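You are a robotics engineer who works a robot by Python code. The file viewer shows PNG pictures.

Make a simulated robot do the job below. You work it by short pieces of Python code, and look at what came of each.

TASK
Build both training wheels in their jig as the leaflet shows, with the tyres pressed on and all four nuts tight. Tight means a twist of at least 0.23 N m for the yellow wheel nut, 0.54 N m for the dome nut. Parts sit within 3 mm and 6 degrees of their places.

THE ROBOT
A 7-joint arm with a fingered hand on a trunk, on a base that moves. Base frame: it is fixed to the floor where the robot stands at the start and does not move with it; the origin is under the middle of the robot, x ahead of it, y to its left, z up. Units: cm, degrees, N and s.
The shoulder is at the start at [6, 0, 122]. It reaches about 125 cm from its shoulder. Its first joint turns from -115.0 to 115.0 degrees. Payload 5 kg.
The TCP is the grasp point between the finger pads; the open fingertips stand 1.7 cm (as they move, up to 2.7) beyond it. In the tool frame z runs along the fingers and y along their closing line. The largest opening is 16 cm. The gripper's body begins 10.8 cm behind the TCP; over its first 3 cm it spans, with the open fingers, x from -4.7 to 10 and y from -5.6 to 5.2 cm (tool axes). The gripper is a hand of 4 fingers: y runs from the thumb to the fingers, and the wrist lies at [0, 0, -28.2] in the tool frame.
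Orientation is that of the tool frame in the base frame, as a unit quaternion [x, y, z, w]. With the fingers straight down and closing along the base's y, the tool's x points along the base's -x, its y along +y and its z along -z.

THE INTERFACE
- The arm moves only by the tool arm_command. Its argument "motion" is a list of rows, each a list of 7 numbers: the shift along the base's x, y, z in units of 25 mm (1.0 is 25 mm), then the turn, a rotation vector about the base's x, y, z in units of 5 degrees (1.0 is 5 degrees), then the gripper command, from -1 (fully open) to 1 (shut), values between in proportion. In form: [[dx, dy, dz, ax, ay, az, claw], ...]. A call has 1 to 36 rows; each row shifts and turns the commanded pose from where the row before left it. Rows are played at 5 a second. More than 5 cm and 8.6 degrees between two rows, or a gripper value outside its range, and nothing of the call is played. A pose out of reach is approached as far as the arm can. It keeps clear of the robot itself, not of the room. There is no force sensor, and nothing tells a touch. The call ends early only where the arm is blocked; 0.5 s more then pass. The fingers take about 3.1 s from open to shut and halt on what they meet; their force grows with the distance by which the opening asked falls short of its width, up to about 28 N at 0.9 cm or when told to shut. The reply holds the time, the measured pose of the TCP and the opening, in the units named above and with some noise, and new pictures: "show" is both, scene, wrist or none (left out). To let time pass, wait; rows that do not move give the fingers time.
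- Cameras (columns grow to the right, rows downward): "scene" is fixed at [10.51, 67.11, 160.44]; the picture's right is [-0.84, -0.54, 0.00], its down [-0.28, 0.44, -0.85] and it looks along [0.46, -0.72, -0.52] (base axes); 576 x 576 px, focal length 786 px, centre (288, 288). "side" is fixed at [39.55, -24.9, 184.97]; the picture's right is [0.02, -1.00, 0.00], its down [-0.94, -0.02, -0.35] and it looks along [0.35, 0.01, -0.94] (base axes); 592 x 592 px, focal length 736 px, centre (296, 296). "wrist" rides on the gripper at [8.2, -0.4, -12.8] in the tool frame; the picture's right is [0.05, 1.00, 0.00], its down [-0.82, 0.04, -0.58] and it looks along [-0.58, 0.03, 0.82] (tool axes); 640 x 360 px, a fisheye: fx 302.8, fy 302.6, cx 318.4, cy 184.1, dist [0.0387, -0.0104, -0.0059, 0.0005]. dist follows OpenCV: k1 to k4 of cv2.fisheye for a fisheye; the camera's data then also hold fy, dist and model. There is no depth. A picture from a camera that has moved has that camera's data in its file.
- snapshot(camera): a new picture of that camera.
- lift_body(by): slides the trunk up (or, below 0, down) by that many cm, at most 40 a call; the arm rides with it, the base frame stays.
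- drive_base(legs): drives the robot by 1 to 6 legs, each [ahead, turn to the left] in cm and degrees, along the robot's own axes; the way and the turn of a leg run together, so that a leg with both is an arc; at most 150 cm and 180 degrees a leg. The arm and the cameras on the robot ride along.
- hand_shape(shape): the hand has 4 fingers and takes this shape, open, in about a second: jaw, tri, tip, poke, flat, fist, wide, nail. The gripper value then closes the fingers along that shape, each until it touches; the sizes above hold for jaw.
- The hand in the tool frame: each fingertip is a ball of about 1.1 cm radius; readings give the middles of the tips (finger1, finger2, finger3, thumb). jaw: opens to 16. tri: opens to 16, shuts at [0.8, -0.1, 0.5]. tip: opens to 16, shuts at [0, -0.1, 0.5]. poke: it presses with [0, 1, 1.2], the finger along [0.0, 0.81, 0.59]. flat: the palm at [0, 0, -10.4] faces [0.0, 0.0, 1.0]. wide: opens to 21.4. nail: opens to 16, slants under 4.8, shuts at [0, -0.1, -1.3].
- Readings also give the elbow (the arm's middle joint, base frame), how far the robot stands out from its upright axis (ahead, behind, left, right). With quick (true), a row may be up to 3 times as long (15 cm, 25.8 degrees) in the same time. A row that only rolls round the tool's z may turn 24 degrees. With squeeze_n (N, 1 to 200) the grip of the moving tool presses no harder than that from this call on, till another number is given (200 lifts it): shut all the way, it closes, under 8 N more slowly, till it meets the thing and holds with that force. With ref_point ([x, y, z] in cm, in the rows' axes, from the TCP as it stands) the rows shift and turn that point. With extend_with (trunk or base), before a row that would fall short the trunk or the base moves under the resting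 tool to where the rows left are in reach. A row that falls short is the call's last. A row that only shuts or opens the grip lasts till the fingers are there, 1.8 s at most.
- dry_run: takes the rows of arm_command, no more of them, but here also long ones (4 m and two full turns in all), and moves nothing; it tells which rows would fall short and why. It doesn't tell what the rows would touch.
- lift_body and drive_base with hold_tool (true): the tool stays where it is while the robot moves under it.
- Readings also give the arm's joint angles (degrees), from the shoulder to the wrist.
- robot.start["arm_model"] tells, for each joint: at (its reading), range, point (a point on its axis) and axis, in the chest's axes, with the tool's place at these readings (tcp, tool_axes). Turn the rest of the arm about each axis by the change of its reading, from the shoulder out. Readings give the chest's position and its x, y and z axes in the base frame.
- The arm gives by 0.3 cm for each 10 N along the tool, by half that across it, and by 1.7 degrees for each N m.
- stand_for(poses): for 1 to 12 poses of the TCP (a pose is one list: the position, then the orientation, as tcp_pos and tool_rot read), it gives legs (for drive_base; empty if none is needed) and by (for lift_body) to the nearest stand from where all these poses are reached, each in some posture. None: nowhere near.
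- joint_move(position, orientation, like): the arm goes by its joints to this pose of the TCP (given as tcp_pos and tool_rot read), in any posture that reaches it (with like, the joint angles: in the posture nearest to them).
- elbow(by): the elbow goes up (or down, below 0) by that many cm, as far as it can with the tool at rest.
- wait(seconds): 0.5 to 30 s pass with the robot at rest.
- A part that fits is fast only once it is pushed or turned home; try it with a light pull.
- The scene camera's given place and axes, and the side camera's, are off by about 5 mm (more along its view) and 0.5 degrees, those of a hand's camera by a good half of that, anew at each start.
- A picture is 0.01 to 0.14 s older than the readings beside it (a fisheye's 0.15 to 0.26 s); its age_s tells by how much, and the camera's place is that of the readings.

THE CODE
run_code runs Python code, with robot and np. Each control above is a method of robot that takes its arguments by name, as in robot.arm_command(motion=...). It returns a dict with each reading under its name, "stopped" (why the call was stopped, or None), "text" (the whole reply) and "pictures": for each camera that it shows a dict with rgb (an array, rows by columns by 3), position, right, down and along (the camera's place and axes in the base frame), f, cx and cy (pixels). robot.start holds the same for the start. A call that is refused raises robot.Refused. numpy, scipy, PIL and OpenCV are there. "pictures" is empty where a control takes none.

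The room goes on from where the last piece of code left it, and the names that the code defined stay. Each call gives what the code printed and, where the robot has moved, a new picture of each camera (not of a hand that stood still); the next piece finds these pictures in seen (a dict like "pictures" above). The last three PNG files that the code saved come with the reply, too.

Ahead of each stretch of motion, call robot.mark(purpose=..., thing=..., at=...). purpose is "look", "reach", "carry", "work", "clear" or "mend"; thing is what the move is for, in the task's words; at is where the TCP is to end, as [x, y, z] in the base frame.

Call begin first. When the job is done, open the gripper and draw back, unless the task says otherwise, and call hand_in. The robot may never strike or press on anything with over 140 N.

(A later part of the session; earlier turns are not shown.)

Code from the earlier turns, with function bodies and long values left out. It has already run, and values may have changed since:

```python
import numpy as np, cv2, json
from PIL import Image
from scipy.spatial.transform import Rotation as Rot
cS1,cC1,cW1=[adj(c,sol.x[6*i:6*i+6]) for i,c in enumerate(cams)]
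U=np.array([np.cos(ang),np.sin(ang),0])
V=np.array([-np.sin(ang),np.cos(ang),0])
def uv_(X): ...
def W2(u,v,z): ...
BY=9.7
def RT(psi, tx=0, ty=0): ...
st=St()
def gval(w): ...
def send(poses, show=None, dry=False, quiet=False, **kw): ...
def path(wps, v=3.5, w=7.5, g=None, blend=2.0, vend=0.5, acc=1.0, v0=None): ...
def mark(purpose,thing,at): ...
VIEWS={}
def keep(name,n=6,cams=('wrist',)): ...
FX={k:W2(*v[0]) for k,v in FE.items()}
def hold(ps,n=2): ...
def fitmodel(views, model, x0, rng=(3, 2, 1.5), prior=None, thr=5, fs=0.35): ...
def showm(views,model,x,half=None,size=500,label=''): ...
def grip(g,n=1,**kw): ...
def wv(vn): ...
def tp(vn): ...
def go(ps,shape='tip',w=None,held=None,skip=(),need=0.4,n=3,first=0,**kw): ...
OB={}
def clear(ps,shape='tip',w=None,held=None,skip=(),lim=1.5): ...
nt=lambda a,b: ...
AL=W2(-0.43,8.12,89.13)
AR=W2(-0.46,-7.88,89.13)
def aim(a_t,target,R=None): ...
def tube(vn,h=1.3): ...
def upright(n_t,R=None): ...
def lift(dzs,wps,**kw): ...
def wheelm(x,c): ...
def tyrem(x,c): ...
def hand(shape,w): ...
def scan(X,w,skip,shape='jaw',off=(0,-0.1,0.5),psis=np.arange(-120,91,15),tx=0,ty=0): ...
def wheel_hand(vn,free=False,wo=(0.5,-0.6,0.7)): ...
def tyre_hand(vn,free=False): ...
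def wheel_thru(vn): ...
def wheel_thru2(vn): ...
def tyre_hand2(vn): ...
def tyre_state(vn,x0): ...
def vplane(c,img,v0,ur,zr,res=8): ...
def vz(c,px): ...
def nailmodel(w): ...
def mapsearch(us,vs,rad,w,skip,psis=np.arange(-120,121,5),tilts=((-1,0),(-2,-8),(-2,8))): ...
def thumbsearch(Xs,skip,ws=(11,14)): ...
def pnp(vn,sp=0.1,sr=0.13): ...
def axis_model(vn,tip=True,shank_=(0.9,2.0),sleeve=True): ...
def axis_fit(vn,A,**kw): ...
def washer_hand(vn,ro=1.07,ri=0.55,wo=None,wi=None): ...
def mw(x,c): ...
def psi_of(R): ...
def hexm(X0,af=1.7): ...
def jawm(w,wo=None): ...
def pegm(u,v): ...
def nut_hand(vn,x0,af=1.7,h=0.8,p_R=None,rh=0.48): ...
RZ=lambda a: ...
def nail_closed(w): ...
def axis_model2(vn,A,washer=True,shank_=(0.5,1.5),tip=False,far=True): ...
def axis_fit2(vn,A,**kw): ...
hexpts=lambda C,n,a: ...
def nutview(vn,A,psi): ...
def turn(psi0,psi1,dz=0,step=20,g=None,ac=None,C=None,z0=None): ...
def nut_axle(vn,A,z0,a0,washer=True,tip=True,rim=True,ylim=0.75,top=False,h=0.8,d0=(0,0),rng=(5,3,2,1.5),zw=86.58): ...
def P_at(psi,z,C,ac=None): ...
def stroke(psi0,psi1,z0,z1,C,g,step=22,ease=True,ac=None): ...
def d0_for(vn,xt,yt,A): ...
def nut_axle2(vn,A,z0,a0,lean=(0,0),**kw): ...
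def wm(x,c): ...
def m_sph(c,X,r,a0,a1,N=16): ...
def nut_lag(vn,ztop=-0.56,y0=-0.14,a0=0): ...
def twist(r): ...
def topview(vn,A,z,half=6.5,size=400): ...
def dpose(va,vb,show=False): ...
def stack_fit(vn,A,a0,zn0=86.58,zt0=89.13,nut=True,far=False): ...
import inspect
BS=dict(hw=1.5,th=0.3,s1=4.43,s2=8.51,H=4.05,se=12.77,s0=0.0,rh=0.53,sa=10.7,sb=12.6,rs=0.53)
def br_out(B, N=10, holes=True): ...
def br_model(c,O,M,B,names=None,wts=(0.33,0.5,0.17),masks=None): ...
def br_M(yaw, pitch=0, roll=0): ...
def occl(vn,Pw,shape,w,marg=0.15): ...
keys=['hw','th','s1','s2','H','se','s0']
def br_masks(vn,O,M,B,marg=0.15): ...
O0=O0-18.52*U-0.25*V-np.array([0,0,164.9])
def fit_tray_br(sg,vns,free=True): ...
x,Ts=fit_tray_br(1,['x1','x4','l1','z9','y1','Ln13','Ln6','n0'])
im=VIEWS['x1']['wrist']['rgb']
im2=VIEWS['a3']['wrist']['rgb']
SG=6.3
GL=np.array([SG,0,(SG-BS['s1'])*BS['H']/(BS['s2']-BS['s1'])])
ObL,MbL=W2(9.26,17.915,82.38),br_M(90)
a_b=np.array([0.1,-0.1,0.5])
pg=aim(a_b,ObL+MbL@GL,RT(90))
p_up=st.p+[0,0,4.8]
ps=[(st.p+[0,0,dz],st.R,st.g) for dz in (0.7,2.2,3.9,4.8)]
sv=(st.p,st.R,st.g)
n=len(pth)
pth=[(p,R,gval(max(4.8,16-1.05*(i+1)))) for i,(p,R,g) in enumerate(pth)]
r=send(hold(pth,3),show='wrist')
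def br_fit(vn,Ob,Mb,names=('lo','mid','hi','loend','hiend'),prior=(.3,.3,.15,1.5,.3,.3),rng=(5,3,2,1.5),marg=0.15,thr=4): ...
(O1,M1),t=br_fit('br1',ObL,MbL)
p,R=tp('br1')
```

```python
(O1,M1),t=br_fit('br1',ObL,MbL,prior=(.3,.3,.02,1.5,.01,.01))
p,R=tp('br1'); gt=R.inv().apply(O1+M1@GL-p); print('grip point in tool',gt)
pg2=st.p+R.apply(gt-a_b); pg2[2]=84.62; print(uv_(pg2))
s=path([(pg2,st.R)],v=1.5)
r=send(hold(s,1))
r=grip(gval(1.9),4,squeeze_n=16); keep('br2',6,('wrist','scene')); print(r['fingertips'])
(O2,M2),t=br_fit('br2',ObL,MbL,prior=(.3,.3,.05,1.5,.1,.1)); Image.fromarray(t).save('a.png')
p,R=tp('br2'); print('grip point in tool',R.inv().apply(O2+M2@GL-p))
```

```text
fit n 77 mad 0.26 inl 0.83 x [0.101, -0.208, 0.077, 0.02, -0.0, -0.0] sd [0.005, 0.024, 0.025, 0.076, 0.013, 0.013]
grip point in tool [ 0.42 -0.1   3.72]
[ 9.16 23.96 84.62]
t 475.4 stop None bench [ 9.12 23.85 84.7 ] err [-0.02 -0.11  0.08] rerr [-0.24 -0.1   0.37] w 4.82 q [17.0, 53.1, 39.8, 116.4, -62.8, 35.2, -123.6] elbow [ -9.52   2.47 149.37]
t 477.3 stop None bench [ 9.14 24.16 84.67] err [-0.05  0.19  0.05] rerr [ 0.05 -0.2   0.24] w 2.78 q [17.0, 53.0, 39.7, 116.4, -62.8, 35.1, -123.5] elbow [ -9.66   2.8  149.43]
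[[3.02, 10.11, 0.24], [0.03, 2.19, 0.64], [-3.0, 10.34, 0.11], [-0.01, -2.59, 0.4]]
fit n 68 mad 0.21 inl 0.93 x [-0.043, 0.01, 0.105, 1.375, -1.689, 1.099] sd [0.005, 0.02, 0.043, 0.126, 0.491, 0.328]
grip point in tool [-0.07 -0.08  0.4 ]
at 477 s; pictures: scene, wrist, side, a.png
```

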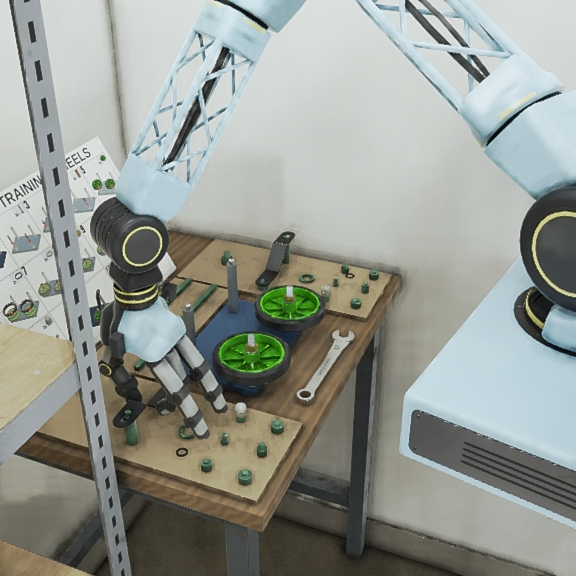

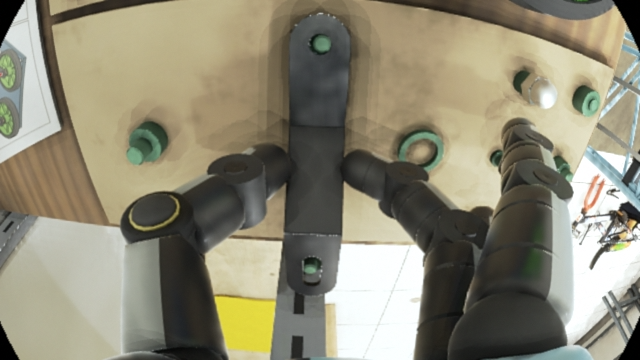

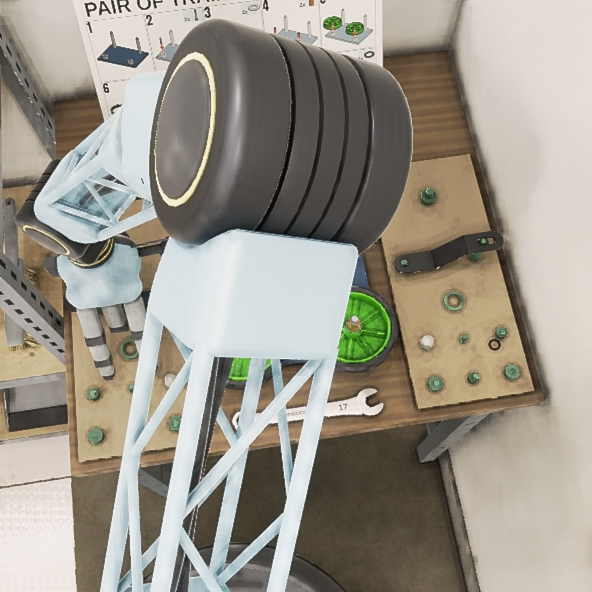

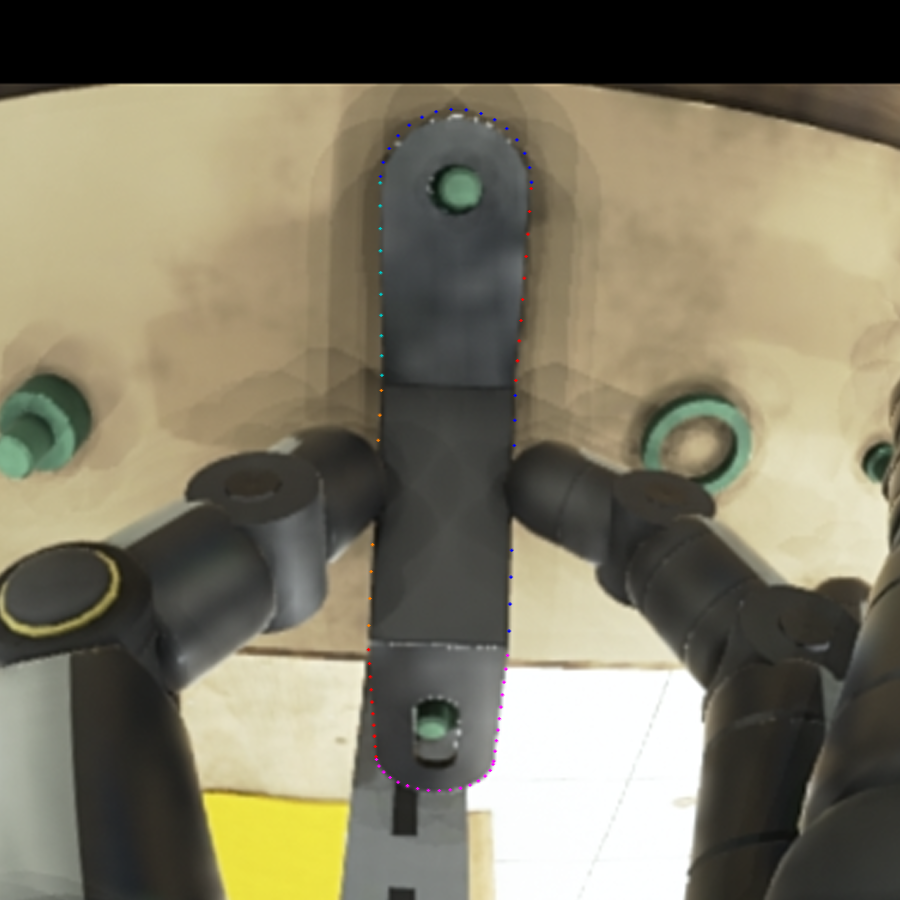

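```python
mark('carry','left bracket',W2(5.9,8.12,89.8))
s=[(st.p+[0,0,dz],st.R,st.g) for dz in (0.3,0.8,1.5,2.4,3.2,3.6)]
r=send(hold(s,3),show='wrist'); keep('br3',6,('wrist','scene')); print(r['fingertips'])
pa,Ra=tp('br2'); pb,Rb=tp('br3'); dR=(Rb*Ra.inv()).as_matrix()
(O3,M3),t=br_fit('br3',pb+dR@(O2-pa),dR@M2,prior=(.3,.3,.1,3,3,3),rng=(7,4,2,1.5)); Image.fromarray(t).save('a.png')
def br_rep(vn,O,M):
    p,R=tp(vn); Mb=Rot.from_euler('z',-BY,degrees=True).as_matrix()@M; e=Rot.from_matrix(Mb).as_euler('ZYX',degrees=True)
    print(vn,'hole',uv_(O),'yaw %.2f pitch %.2f roll %.2f'%(e[0],-e[1],e[2]),'grip pt in tool',R.inv().apply(O+M@GL-p),'hole in tool',R.inv().apply(O-p))
br_rep('br2',O2,M2); br_rep('br3',O3,M3)
Image.fromarray(np.hstack([cv2.resize(VIEWS[v]['scene']['rgb'][340:460,90:210],None,fx=6,fy=6,interpolation=cv2.INTER_CUBIC) for v in ('br2','br3')])).save('b.png')
```

```text
t 479.4 stop None bench [ 9.11 24.13 88.16] err [-0.07  0.16 -0.06] rerr [ 0.07 -0.15  0.23] w 1.96 q [19.6, 50.5, 43.4, 117.2, -60.0, 37.9, -125.8] elbow [-11.49   1.58 151.2 ]
[[2.94, 12.53, -1.5], [-0.02, 2.1, 0.57], [-3.01, 12.07, -1.05], [0.01, -2.22, 0.42]]
fit n 24 mad 0.33 inl 0.62 x [0.294, 0.048, 0.03, -5.907, 3.146, -11.264] sd [0.014, 0.032, 0.081, 0.357, 1.034, 0.792]
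br2 hole [ 9.34 17.88 82.67] yaw 91.41 pitch -1.66 roll 1.14 grip pt in tool [-0.07 -0.08  0.4 ] hole in tool [ 6.28 -0.17  2.  ]
br3 hole [ 9.37 18.02 85.76] yaw 86.13 pitch 2.49 roll -9.88 grip pt in tool [-0.11 -0.37  0.37] hole in tool [ 6.11 -0.23  2.4 ]
at 479 s; pictures: scene, wrist, side, a.png, b.png
```

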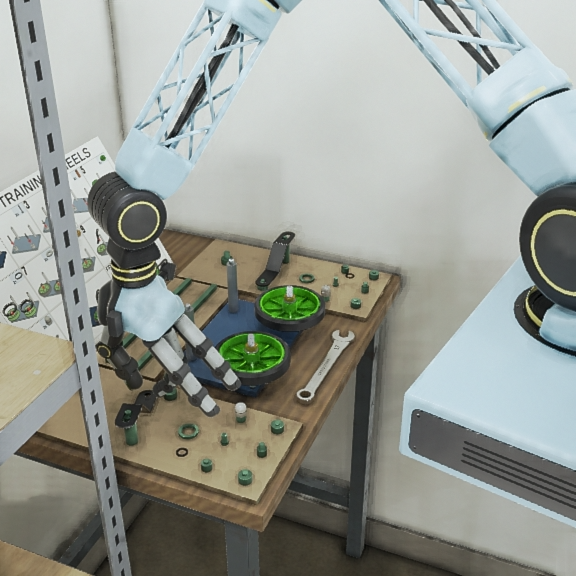

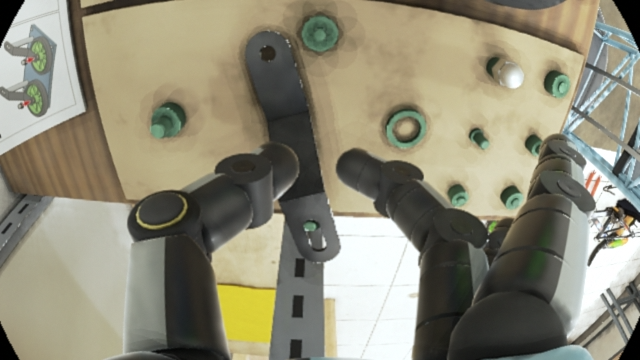

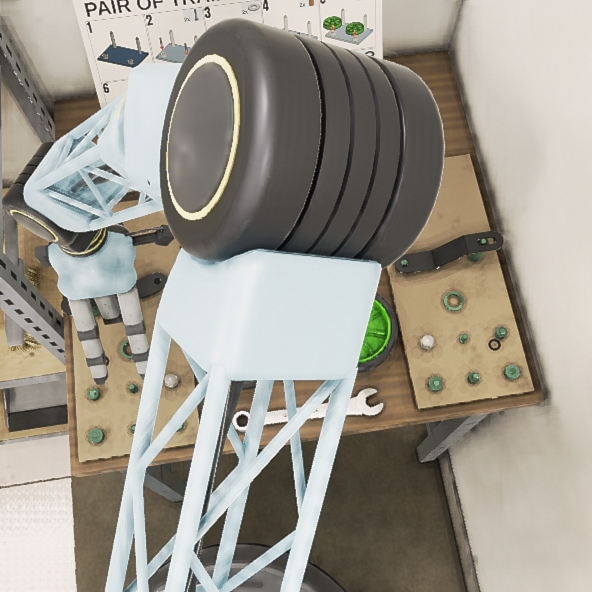

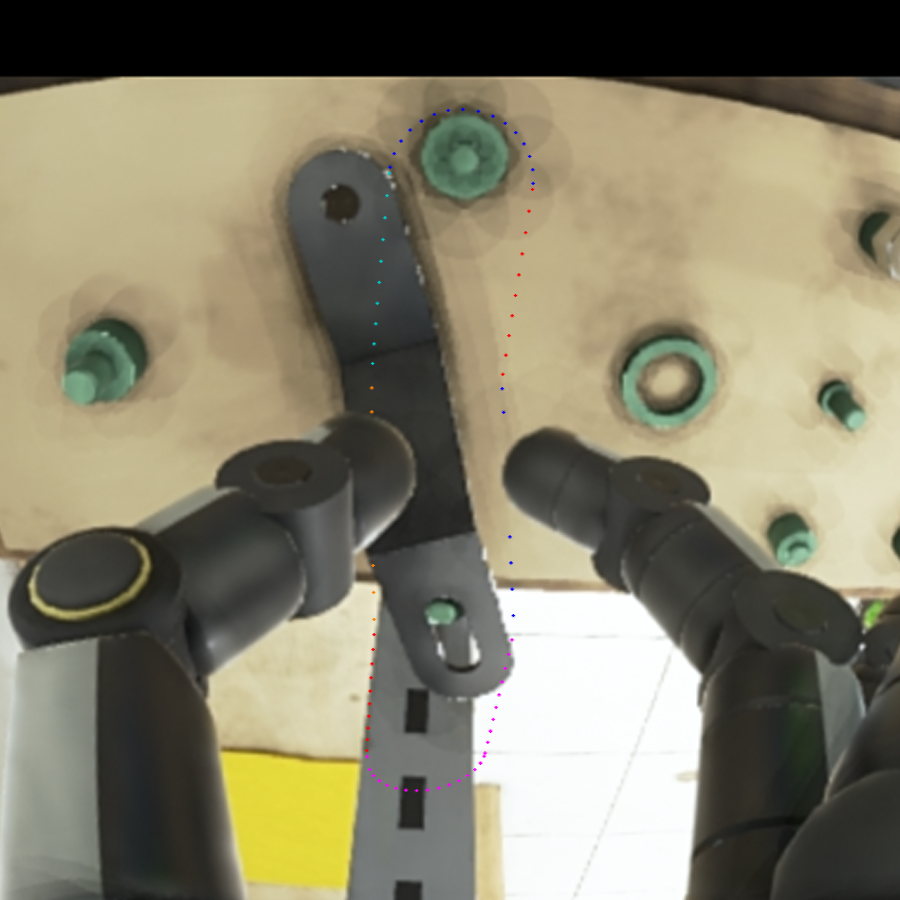

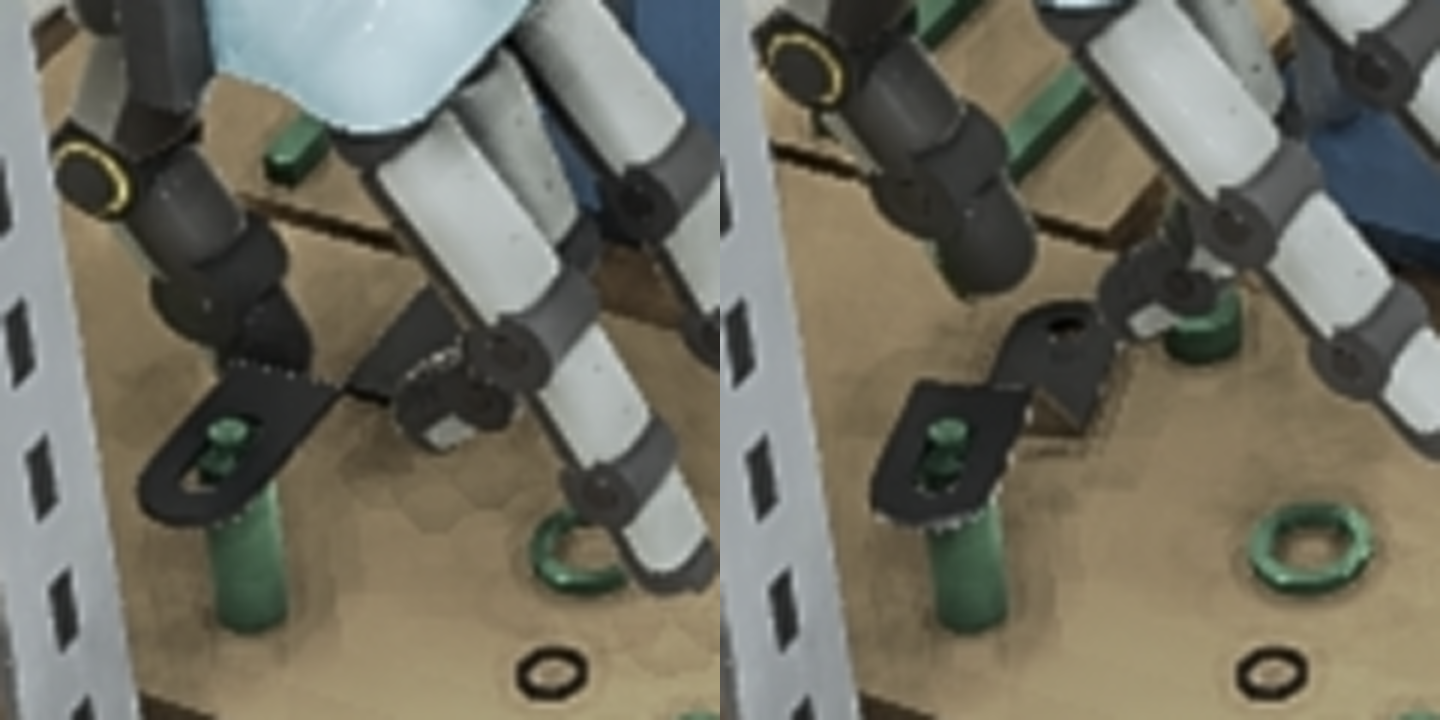

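```python
keep('br4',8,('wrist','scene','side'))
Mg=br_M(106,6,0); Og=W2(9.26,29.1,86.45)-Mg@np.array([11.0,0,4.02])
def br_fit2(vn,Ob,Mb,prior=(.5,.5,.3,5,5,5),rng=(7,4,2,1.5),scene=True,names=('lo','mid','hi','loend','hiend'),extra=None):
    vs=[wv(vn)]; mk={id(vs[0][0]):br_masks(vn,Ob,Mb,BS,0.2)}
    if scene:
        vs.append((cS1,VIEWS[vn]['scene']['rgb'])); p,R=tp(vn); nm,S=hand(VIEWS[vn]['r']['shape'],VIEWS[vn]['r']['width']); C=p+R.apply(S[:,:3]); ms=[]
        for a in br_model(cS1,Ob,Mb,BS):
            d=a[0]-cS1['pos']; L=np.linalg.norm(d,axis=1); d/=L[:,None]; t=(C-cS1['pos'])@d.T; dist=np.sqrt(np.maximum(np.sum((C-cS1['pos'])**2,1)[:,None]-t**2,0))
            ms.append(~(dist<S[:,3:4]+0.25).any(0))
        mk[id(cS1)]=ms
    G=Ob+Mb@GL
    def pose(x):
        M2=Mb@Rot.from_euler('zyx',[x[3],-x[4],x[5]],degrees=True).as_matrix(); return G+x[0]*U+x[1]*V+[0,0,x[2]]-M2@GL,M2
    def m(x,c):
        O,M=pose(x)
        if c is cS1: O=O+x[6]*c['R'][:,0]+x[7]*c['R'][:,1]
        return br_model(c,O,M,BS,names,masks=mk[id(c)])
    x=fitmodel(vs,m,[0]*8,prior=list(prior)+[.1,.1],rng=rng,thr=4)
    return pose(x),np.hstack(showm(vs,m,x,size=750))
(O4,M4),t=br_fit2('br4',Og,Mg); (O4,M4),t=br_fit2('br4',O4,M4,rng=(3,2,1.5)); br_rep('br4',O4,M4); Image.fromarray(t).save('a.png')
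ims=[]
for vn in ('a1','x1','Ln17','br4'):
    im=VIEWS[vn]['wrist']['rgb'][135:225,215:425].astype(float); im=255*(im/255)**0.55
    ims.append(cv2.resize(im.astype(np.uint8),None,fx=4,fy=4,interpolation=cv2.INTER_CUBIC)); print(vn,VIEWS[vn]['r']['width'],VIEWS[vn]['r']['fingertips'])
Image.fromarray(np.vstack([np.hstack(ims[:2]),np.hstack(ims[2:])])).save('b.png')
```

```text
fit n 78 mad 0.27 inl 0.76 x [-0.08, 0.032, -0.043, 2.839, 1.842, 6.453, 0.026, -0.359] sd [0.012, 0.033, 0.039, 0.325, 0.709, 0.574, 0.071, 0.042]
fit n 77 mad 0.27 inl 0.73 x [-0.002, 0.007, 0.017, -0.062, -0.304, 0.04, 0.1, 0.204] sd [0.013, 0.039, 0.045, 0.371, 0.865, 0.622, 0.058, 0.068]
br4 hole [12.14 19.12 81.09] yaw 108.61 pitch 7.83 roll 6.13 grip pt in tool [-0.73 -1.28  4.46] hole in tool [ 5.02 -2.99  7.08]
a1 2.4 [[2.99, 11.69, -0.89], [-0.01, 2.22, -1.12], [-3.0, 12.6, -1.55], [-0.04, -2.49, -1.41]]
x1 2.19 [[3.05, 12.43, -1.51], [-0.06, 2.22, -1.15], [-2.93, 12.52, -1.5], [0.03, -2.41, -1.37]]
Ln17 2.5 [[2.97, 12.49, -1.45], [0.03, 2.26, -1.2], [-2.98, 12.39, -1.42], [-0.02, -2.52, -1.3]]
br4 1.96 [[2.94, 12.53, -1.5], [-0.02, 2.1, 0.57], [-3.01, 12.07, -1.05], [0.01, -2.22, 0.42]]
at 479 s; pictures: a.png, b.png
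```

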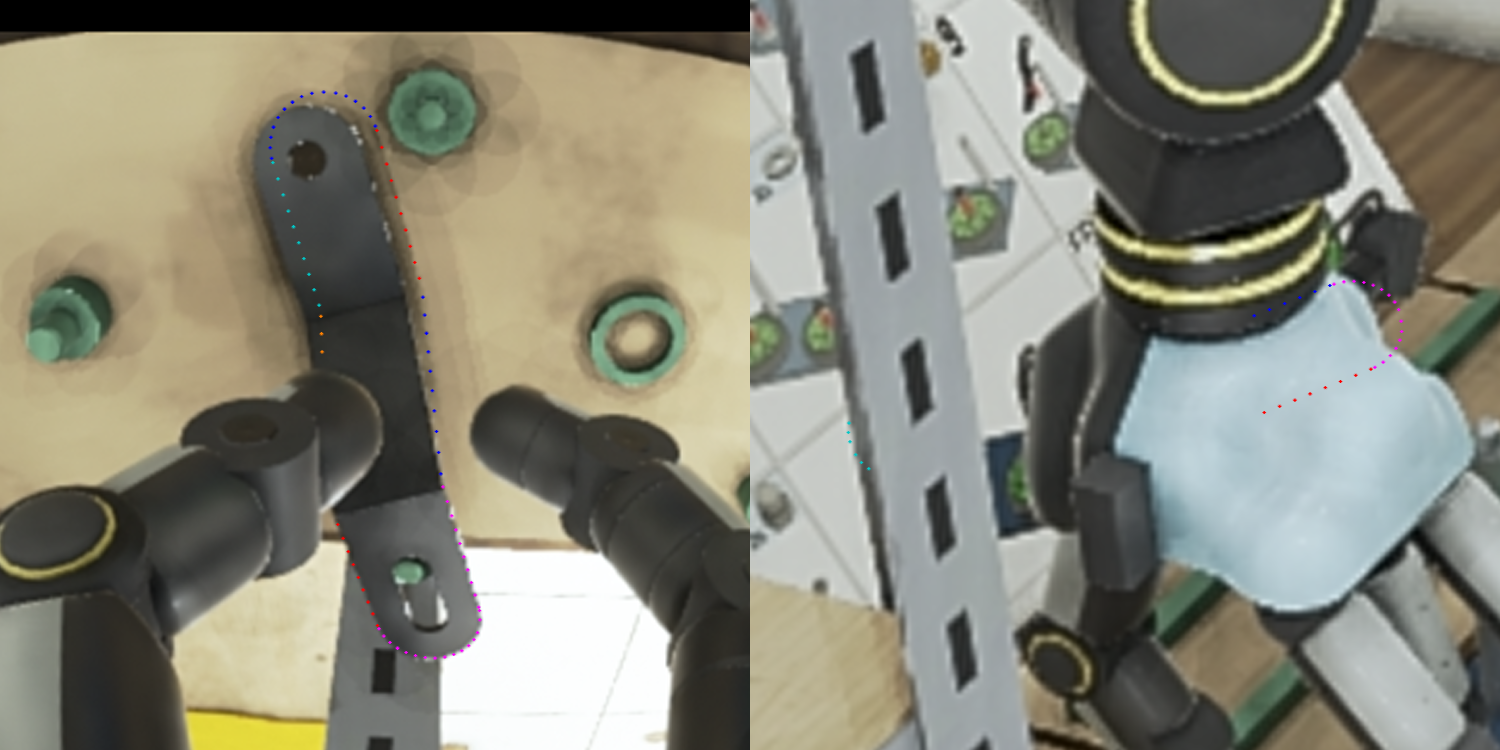

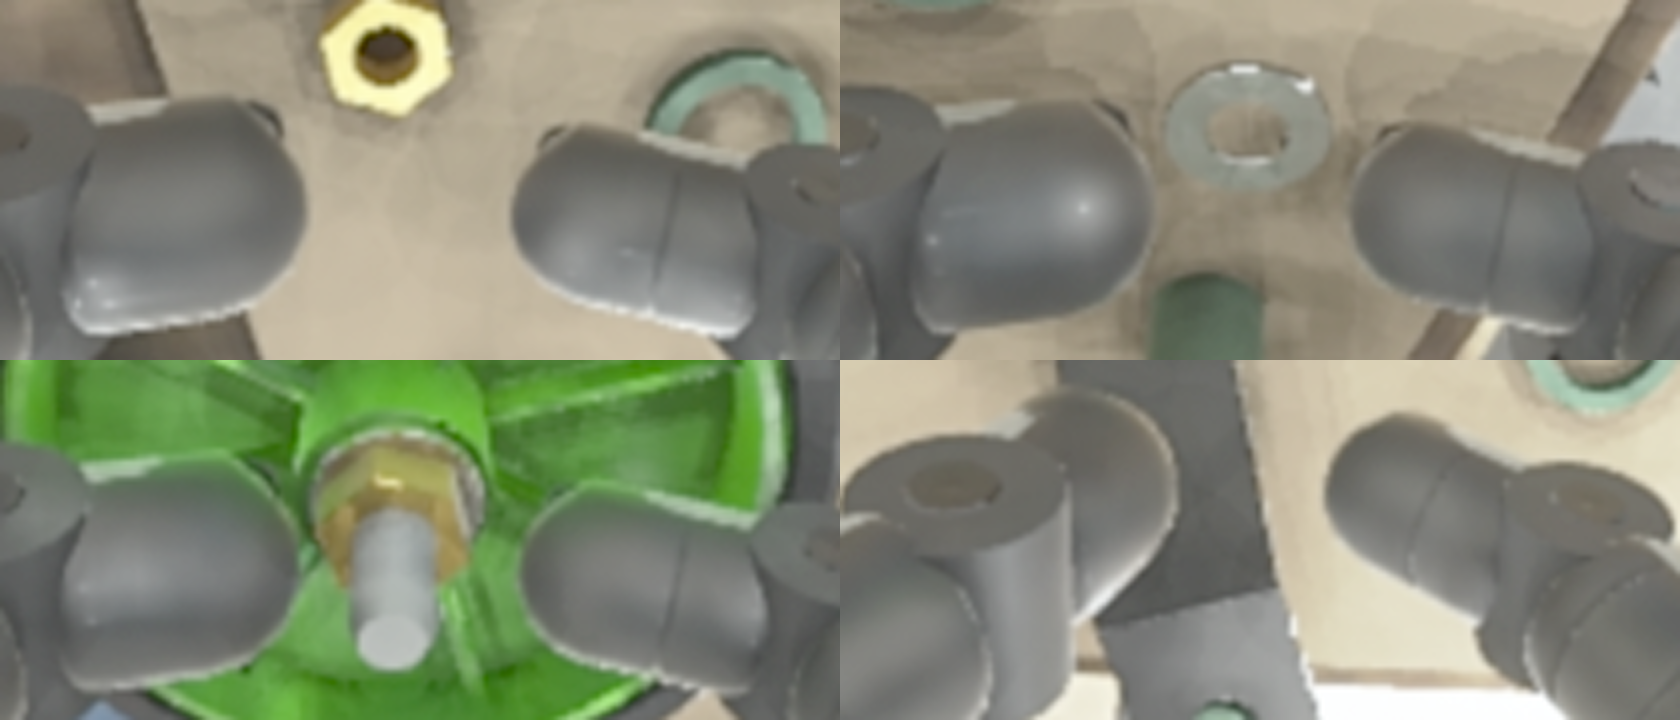

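```python
print(cS1['pos'],cC1['pos'])
for vn,d in VIEWS.items():
    r_=d.get('r',{})
    if r_.get('shape')=='nail' and vn[:2] not in('a2',):
        f=np.array(r_['fingertips']); print(vn,r_['width'],'dist %.2f'%(f[1,1]-f[3,1]),'z',f[1,2],f[3,2],'mid y %.2f'%((f[1,1]+f[3,1])/2), 'idle',f[0,1:])
src=inspect.getsource(br_fit2).replace('cS1','cC1'); exec(src)
```

```text
[ 39.67 -24.7  184.46] [ 10.1   67.09 160.62]
n0 15.95 dist 17.89 z 0.7 0.52 mid y -0.08 idle [12.57 -1.5 ]
n1 3.44 dist 6.06 z -1.22 -1.42 mid y -0.28 idle [12.57 -1.5 ]
n2 2.33 dist 4.69 z -1.22 -1.39 mid y -0.15 idle [12.1  -1.23]
n3 2.33 dist 4.69 z -1.22 -1.39 mid y -0.15 idle [12.27 -1.35]
n4 2.39 dist 4.61 z -1.22 -1.55 mid y -0.10 idle [12.2  -1.32]
n5 1.44 dist 3.64 z -1.11 -1.33 mid y -0.27 idle [11.63 -0.68]
n6 1.3 dist 3.76 z -1.14 -1.33 mid y -0.21 idle [10.47  0.03]
n7 1.3 dist 3.76 z -1.14 -1.33 mid y -0.21 idle [10.47  0.03]
n8 1.3 dist 3.76 z -1.14 -1.33 mid y -0.21 idle [10.47  0.03]
n9 1.3 dist 3.76 z -1.14 -1.33 mid y -0.21 idle [10.47  0.03]
n10 2.76 dist 5.23 z -1.11 -1.45 mid y -0.12 idle [12.49 -1.49]
r1 2.77 dist 5.23 z -1.11 -1.45 mid y -0.12 idle [12.48 -1.52]
r2 2.39 dist 4.60 z -1.2 -1.42 mid y -0.19 idle [12.3  -1.36]
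r3 1.31 dist 3.64 z -1.25 -1.41 mid y -0.25 idle [10.77 -0.28]
r4 1.3 dist 3.64 z -1.25 -1.41 mid y -0.25 idle [10.14  0.22]
r5 1.3 dist 3.64 z -1.25 -1.41 mid y -0.25 idle [10.14  0.22]
r6 1.3 dist 3.64 z -1.25 -1.41 mid y -0.25 idle [10.14  0.22]
r7 2.84 dist 5.18 z -1.22 -1.47 mid y -0.07 idle [12.37 -1.35]
s1 2.84 dist 5.18 z -1.22 -1.47 mid y -0.07 idle [12.31 -1.29]
s2 0.92 dist 3.31 z -1.18 -1.43 mid y -0.29 idle [10.78 -0.25]
s3 0.87 dist 3.31 z -1.18 -1.43 mid y -0.29 idle [9.41 0.53]
s4 0.87 dist 3.31 z -1.18 -1.43 mid y -0.29 idle [9.41 0.53]
s5 0.87 dist 3.31 z -1.18 -1.43 mid y -0.29 idle [9.41 0.53]
s6 0.86 dist 3.31 z -1.18 -1.43 mid y -0.29 idle [9.41 0.53]
s7 2.73 dist 5.08 z -1.15 -1.4 mid y -0.13 idle [12.11 -1.19]
s8 2.73 dist 5.08 z -1.15 -1.4 mid y -0.13 idle [12.46 -1.41]
s9 0.98 dist 3.21 z -1.22 -1.5 mid y -0.23 idle [9.54 0.52]
s10 0.98 dist 3.26 z -1.22 -1.33 mid y -0.26 idle [9.54 0.52]
s11 2.91 dist 5.19 z -1.16 -1.41 mid y -0.16 idle [12.5  -1.48]
v5 2.2 dist 4.47 z -1.21 -1.39 mid y -0.09 idle [12.47 -1.51]
v6 2.28 dist 4.50 z -1.19 -1.46 mid y -0.11 idle [12.47 -1.51]
v7 1.42 dist 3.81 z -1.24 -1.37 mid y -0.22 idle [10.83 -0.2 ]
v8 1.41 dist 3.81 z -1.24 -1.37 mid y -0.22 idle [9.98 0.21]
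v9 1.41 dist 3.81 z -1.24 -1.37 mid y -0.22 idle [9.98 0.21]
v10 1.41 dist 3.81 z -1.24 -1.37 mid y -0.22 idle [9.98 0.21]
v11 1.39 dist 3.81 z -1.24 -1.37 mid y -0.22 idle [9.98 0.21]
v12 2.75 dist 5.30 z -1.07 -1.38 mid y -0.08 idle [12.43 -1.51]
x1 2.19 dist 4.63 z -1.15 -1.37 mid y -0.09 idle [12.43 -1.51]
x2 2.25 dist 4.41 z -1.11 -1.35 mid y -0.15 idle [12.43 -1.51]
x3 1.55 dist 3.81 z -1.19 -1.45 mid y -0.22 idle [12.29 -1.32]
x4 1.36 dist 3.85 z -1.19 -1.42 mid y -0.24 idle [10.9 -0.3]
x5 1.3 dist 3.55 z -1.08 -1.42 mid y -0.14 idle [10.9 -0.3]
x6 1.3 dist 3.55 z -1.08 -1.42 mid y -0.14 idle [10.9 -0.3]
x7 1.41 dist 3.76 z -1.19 -1.38 mid y -0.21 idle [10.99 -0.36]
x8 2.77 dist 5.06 z -1.18 -1.37 mid y -0.15 idle [12.38 -1.52]
y11 2.08 dist 4.36 z -1.14 -1.38 mid y -0.10 idle [12.52 -1.55]
y12 1.27 dist 3.59 z -1.24 -1.48 mid y -0.19 idle [10.39 -0.04]
y13 1.1 dist 3.36 z -1.25 -1.36 mid y -0.23 idle [10.02  0.26]
y14 1.1 dist 3.36 z -1.25 -1.36 mid y -0.23 idle [10.02  0.26]
y15 1.1 dist 3.36 z -1.25 -1.36 mid y -0.23 idle [10.02  0.26]
y16 1.1 dist 3.36 z -1.25 -1.36 mid y -0.23 idle [10.02  0.26]
y17 1.1 dist 3.36 z -1.25 -1.36 mid y -0.23 idle [10.02  0.26]
y18 1.1 dist 3.36 z -1.25 -1.36 mid y -0.23 idle [10.02  0.26]
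y19 1.06 dist 3.35 z -1.25 -1.54 mid y -0.22 idle [10.02  0.26]
y20 1.1 dist 3.30 z -1.32 -1.54 mid y -0.25 idle [10.02  0.26]
y21 1.16 dist 3.30 z -1.32 -1.54 mid y -0.25 idle [10.02  0.26]
z10 15.99 dist 17.92 z 0.71 0.6 mid y -0.01 idle [11.53 -0.73]
a1 2.4 dist 4.71 z -1.12 -1.41 mid y -0.14 idle [11.69 -0.89]
a3 1.32 dist 3.43 z -1.27 -1.54 mid y -0.29 idle [10.74 -0.13]
a4 0.89 dist 3.28 z -1.06 -1.5 mid y -0.21 idle [10.02  0.17]
a5 0.89 dist 3.28 z -1.06 -1.5 mid y -0.21 idle [10.02  0.17]
a6 0.79 dist 3.35 z -1.01 -1.34 mid y -0.12 idle [10.02  0.17]
a7 0.79 dist 3.35 z -1.01 -1.34 mid y -0.12 idle [10.02  0.17]
a13 2.4 dist 4.66 z -1.25 -1.39 mid y -0.15 idle [12.41 -1.5 ]
a14 0.79 dist 3.30 z -1.15 -1.45 mid y -0.26 idle [9.65 0.47]
a15 0.74 dist 3.34 z -1.1 -1.39 mid y -0.28 idle [10.33  0.07]
a16 0.51 dist 3.21 z -1.1 -1.29 mid y -0.22 idle [9.7  0.27]
a17_0 0.43 dist 3.11 z -1.07 -1.29 mid y -0.27 idle [9.43 0.48]
a17_1 0.41 dist 2.87 z -1.05 -1.3 mid y -0.27 idle [9.43 0.48]
a17_2 0.39 dist 2.98 z -1.05 -1.35 mid y -0.32 idle [9.43 0.48]
a17_3 0.37 dist 2.98 z -1.05 -1.35 mid y -0.32 idle [9.43 0.48]
a17_4 0.34 dist 2.98 z -1.05 -1.35 mid y -0.32 idle [9.43 0.48]
a17_5 0.39 dist 2.53 z -1.34 -1.46 mid y -0.24 idle [9.43 0.48]
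a18 2.45 dist 4.85 z -1.2 -1.37 mid y -0.11 idle [12.32 -1.37]
a19 1.12 dist 3.33 z -1.31 -1.4 mid y -0.32 idle [11.74 -0.73]
Ln5 2.58 dist 4.99 z -1.16 -1.34 mid y -0.06 idle [12.54 -1.52]
Ln6 0.44 dist 3.28 z -1.04 -1.24 mid y -0.18 idle [12.51 -1.48]
Ln7 0.98 dist 3.52 z -1.19 -1.39 mid y -0.27 idle [10.02  0.14]
Ln8 0.74 dist 3.29 z -1.21 -1.3 mid y -0.30 idle [9.52 0.53]
Ln9 0.74 dist 3.29 z -1.21 -1.3 mid y -0.30 idle [9.52 0.53]
Ln10_0 0.74 dist 3.19 z -1.21 -1.38 mid y -0.26 idle [9.52 0.53]
Ln10_1 0.74 dist 3.15 z -1.21 -1.42 mid y -0.23 idle [9.52 0.53]
Ln10_2 0.68 dist 3.24 z -1.21 -1.22 mid y -0.28 idle [9.52 0.53]
Ln10_3 0.64 dist 2.58 z -1.4 -1.61 mid y -0.17 idle [9.42 0.45]
Ln10_4 0.59 dist 2.50 z -1.28 -1.61 mid y -0.21 idle [9.42 0.45]
Ln11 0.59 dist 2.50 z -1.28 -1.61 mid y -0.21 idle [9.42 0.45]
Ln12 2.65 dist 4.88 z -1.16 -1.39 mid y -0.16 idle [12.49 -1.55]
Ln13 2.63 dist 4.88 z -1.16 -1.39 mid y -0.16 idle [12.49 -1.55]
Ln14 0.95 dist 3.30 z -1.18 -1.47 mid y -0.26 idle [11.67 -0.92]
Ln15_0 0.91 dist 3.38 z -1.18 -1.38 mid y -0.30 idle [10.89 -0.23]
Ln15_1 0.84 dist 3.46 z -1.08 -1.3 mid y -0.29 idle [10.01  0.18]
Ln15_2 0.82 dist 3.46 z -1.08 -1.3 mid y -0.29 idle [9.54 0.34]
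Ln16 0.81 dist 3.54 z -1.12 -1.3 mid y -0.25 idle [9.42 0.53]
Ln17 2.5 dist 4.78 z -1.2 -1.3 mid y -0.13 idle [12.49 -1.45]
b0 2.5 dist 4.78 z -1.2 -1.3 mid y -0.13 idle [12.49 -1.45]
at 479 s; pictures: none, as the robot has not moved
```

```python
Mg=br_M(110.5,7,3); Og=W2(9.26,29.1,86.45)-Mg@np.array([10.85,0,4.02])
(O4,M4),t=br_fit2('br4',Og,Mg,rng=(4,2.5,1.5)); (O4,M4),t=br_fit2('br4',O4,M4,rng=(2.5,2,1.5)); br_rep('br4',O4,M4); Image.fromarray(t).save('a.png')
for nm,P_,_,_ in br_out(BS):
    if nm in('loend',): print('lowest',(O4+(P_-[0,0,0.145])@M4.T)[:,2].min())
print('slot',uv_(O4+M4@np.array([10.9,0,4.02-0.145])))
```

```text
fit n 140 mad 0.22 inl 0.77 x [0.031, 0.133, -0.115, -1.025, -0.087, -3.615, 0.104, -0.2] sd [0.008, 0.018, 0.022, 0.2, 0.191, 0.479, 0.021, 0.034]
fit n 143 mad 0.23 inl 0.77 x [-0.0, 0.001, 0.0, 0.0, -0.015, -0.005, 0.096, -0.191] sd [0.008, 0.018, 0.022, 0.203, 0.216, 0.48, 0.023, 0.037]
br4 hole [12.63 19.5  81.04] yaw 109.10 pitch 6.90 roll -0.47 grip pt in tool [-1.07 -1.52  4.6 ] hole in tool [ 4.64 -3.48  7.13]
lowest 80.7141064436925
slot [ 9.21 29.28 86.19]
at 479 s; pictures: a.png
```

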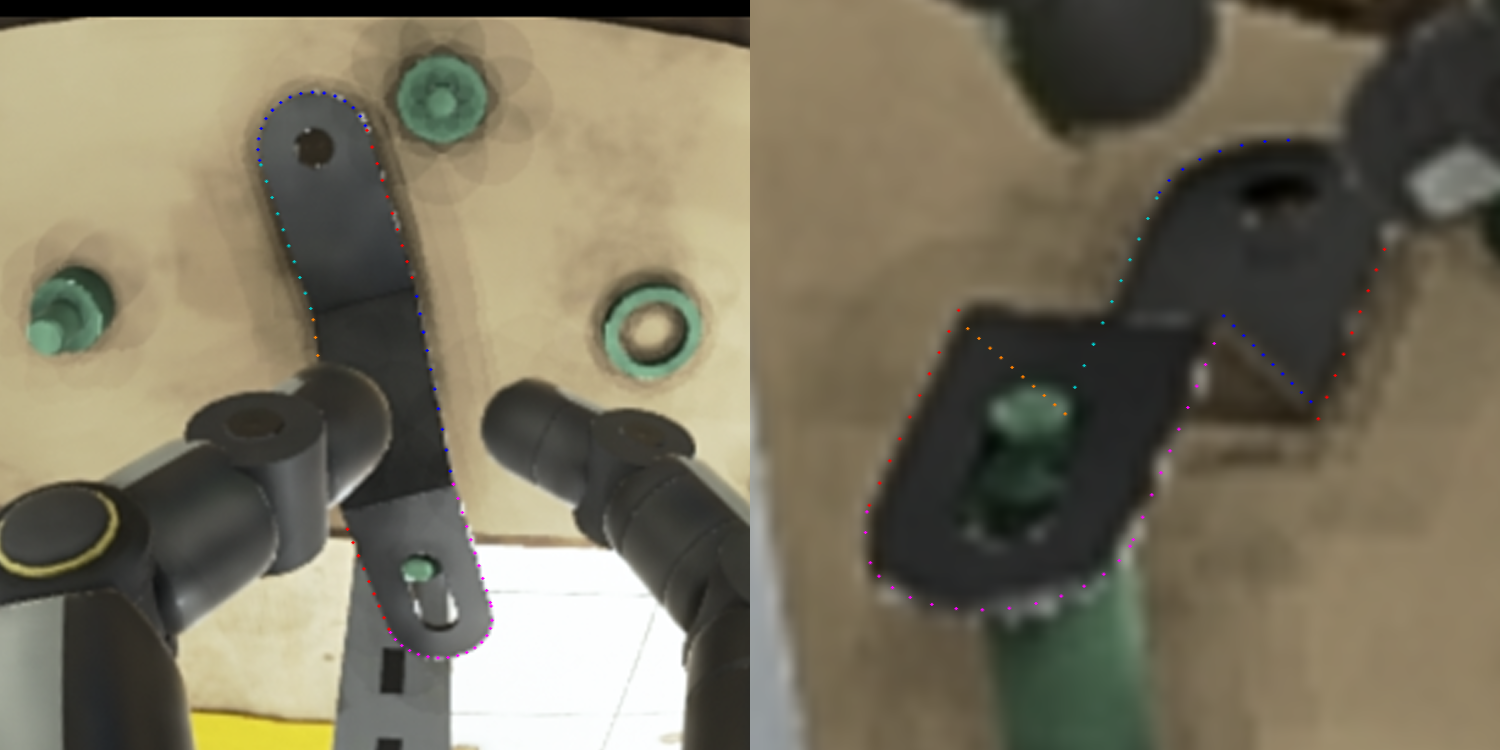

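```python
M4c=br_M(109.1,6.1,0); O4c=O4.copy(); O4c[2]=81.02+1.49*np.sin(np.radians(6.1))+0.145
O4c=O4c+(W2(9.26,29.2,0)-(O4c+M4c@np.array([10.9,0,4.02])))*[0.0,0.0,0]
print(uv_(O4c),uv_(O4c+M4c@np.array([10.9,0,4.02-0.145])))
for k in list(OB):
    if k.startswith('br') and k.endswith('L') and k!='brPostL': del OB[k]
OB['brLoPegL']=('c',np.array([9.26,17.95,82.25]),1.2,0.0); OB['brLoPinL']=('c',np.array([9.26,17.95,83.1]),0.42,0.0)
def Rtool(M,flip=False):  # tool z into the plate, camera on the hole's side
    x=-M[:,0]*(-1 if flip else 1); z=-M[:,2]; return Rot.from_matrix(np.stack([x,np.cross(z,x),z],1))
SN=3.65; PN=np.array([SN,0,0.145]); a_p=np.array([0.1,-0.18,-0.72])
Rg=Rtool(M4c); pg=aim(a_p,O4c+M4c@PN,Rg); print(uv_(pg),psi_of(Rg))
ph=pg+Rg.apply([0,0,-1.8])
sv=(st.p,st.R,st.g); st.g=-1
pth=path([(ph+[0,0,2.0],Rg),(ph,Rg)],v=0.6,w=2.4,acc=0.3,vend=0.3); n=len(pth)
pth=[(p,R,gval(max(4.0,16-1.1*(i+1)))) for i,(p,R,g) in enumerate(pth)]
print(n,[round(uv_(p)[2],1) for p,_,_ in pth],clear(pth,'nail')[:6])
st.p,st.R=ph,Rg; print(clear([(pg,Rg,gval(4.0))],'nail',4.0)[:8]); print(clear([(pg,Rg,gval(4.0))],'nail',1.8)[:8])
st.p,st.R,st.g=sv
print(send(pth,dry=True))
```

```text
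[12.63 19.5  81.32] [ 9.22 29.36 86.33]
[11.2  22.99 81.13] -250.9
13 [np.float64(88.0), np.float64(87.6), np.float64(87.2), np.float64(86.8), np.float64(86.4), np.float64(86.0), np.float64(85.6), np.float64(85.1), np.float64(84.7), np.float64(84.2), np.float64(83.6), np.float64(83.1), np.float64(82.9)] [((0.3, 'idle', 10), 'asmL'), ((1.23, 'thumb', 12), 'wpegL'), ((1.24, 'idle', 12), 'domeL')]
[((0.35, 'idle', 0), 'asmL'), ((0.42, 'idle', 0), 'trayL'), ((0.45, 'thumb', 0), 'wpegL'), ((1.05, 'idle', 0), 'table'), ((1.17, 'idle', 0), 'domeL')]
[((-1.32, 'idle', 0), 'trayL'), ((-0.69, 'idle', 0), 'table'), ((-0.3, 'idle', 0), 'cupL'), ((0.35, 'idle', 0), 'asmL'), ((1.16, 'thumb', 0), 'wpegL'), ((1.17, 'idle', 0), 'domeL')]
every row is in reach
fingertips at the last pose, as now bent (base frame): [[69.4, -8.8, 84.1], [77.0, -0.9, 82.3], [66.8, -3.3, 84.3], [80.7, 1.2, 82.5]]
at 479 s; pictures: scene, wrist, side
```

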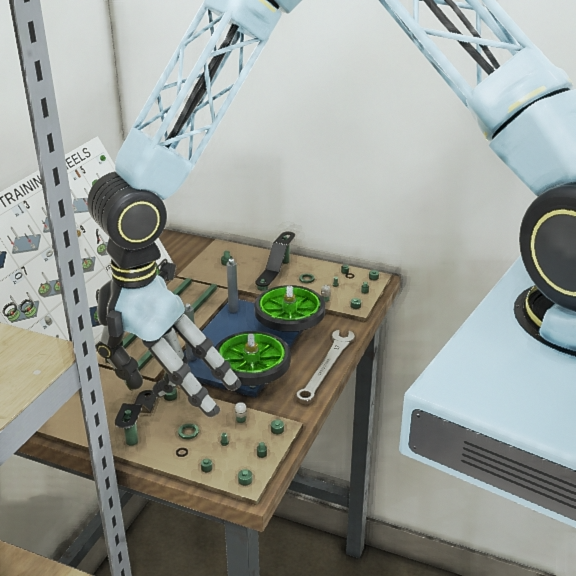

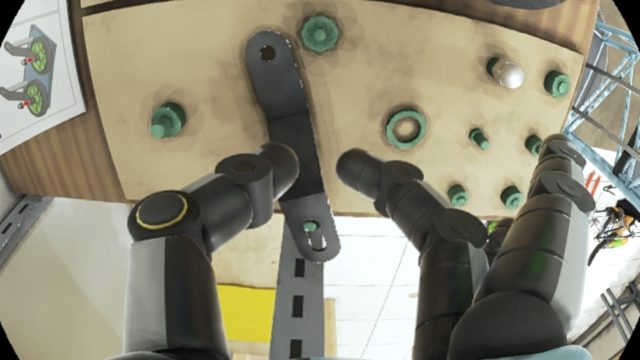

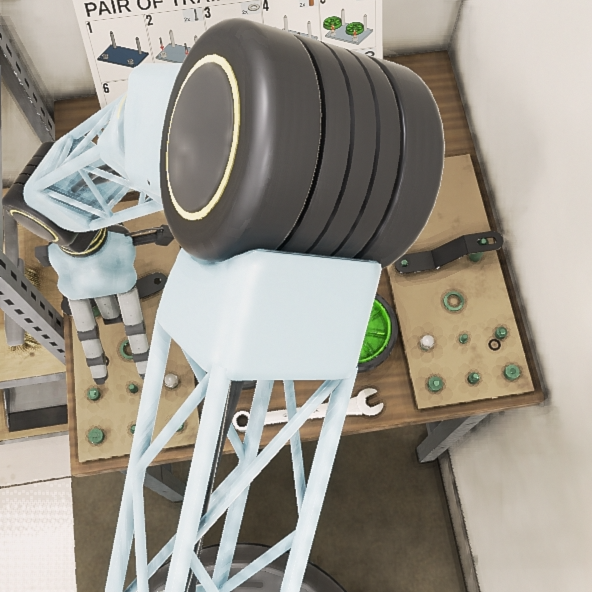

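```python
def yaw_about(O,M,piv,deg):
    Z=Rot.from_euler('z',deg,degrees=True).as_matrix(); return piv+Z@(O-piv),Z@M
piv=O4c+M4c@np.array([10.9,0,4.02]); O5,M5=yaw_about(O4c,M4c,piv,-1.6)
Rg=Rtool(M5); pg=aim(a_p,O5+M5@PN,Rg); ph=pg+Rg.apply([0,0,-1.8]); print(uv_(pg),psi_of(Rg))
mark('mend','left bracket',pg)
r=robot.hand_shape(shape='nail'); st.last=r; st.g=-1
pth=path([(ph+[0,0,2.0],Rg),(ph,Rg)],v=0.6,w=2.4,acc=0.3,vend=0.3); n=len(pth)
pth=[(p,R,gval(max(4.3,16-1.1*(i+1)))) for i,(p,R,g) in enumerate(pth)]
r=go(pth,'nail',need=0.45); keep('br5',6,('wrist','scene')); print(r['fingertips'])
(O6,M6),t=br_fit2('br5',O4c,M4c,prior=(.3,.3,.03,2,.05,.2),rng=(4,2.5,1.5)); br_rep('br5',O6,M6); Image.fromarray(t).save('a.png')
p,R=tp('br5'); print('pinch pt in tool',R.inv().apply(O6+M6@PN-p),'axis',R.inv().apply(M6[:,0]),'n',R.inv().apply(M6[:,2]))
```

```text
[11.03 22.94 81.13] -252.50000000000003
13 rows [((0.52, 'idle', 12), 'asmL'), ((1.22, 'thumb', 12), 'wpegL'), ((1.45, 'idle', 11), 'domeL')]
t 484.0 stop None bench [11.05 22.92 82.97] err [-0.06  0.16  0.05] rerr [-0.19 -0.13  0.26] w 4.15 q [24.8, 60.3, 46.1, 111.9, -61.9, 38.6, -148.4] elbow [ -9.44  -3.98 144.25]
[[2.95, 12.37, -1.47], [-0.03, 3.11, -1.15], [-3.04, 12.25, -1.19], [0.01, -3.37, -1.33]]
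fit n 143 mad 0.26 inl 0.76 x [-0.108, -0.002, -0.056, -0.253, -0.571, -0.333, -0.025, 0.022] sd [0.007, 0.012, 0.028, 0.166, 0.204, 0.473, 0.019, 0.043]
br5 hole [12.51 19.47 81.33] yaw 108.84 pitch 5.53 roll -0.31 grip pt in tool [-2.44 -0.22 -0.5 ] hole in tool [ 3.87 -0.34  1.25]
pinch pt in tool [ 0.22 -0.27  1.12] axis [-1.    0.02  0.01] n [-0.01  0.   -1.  ]
at 484 s; pictures: scene, wrist, side, a.png
```

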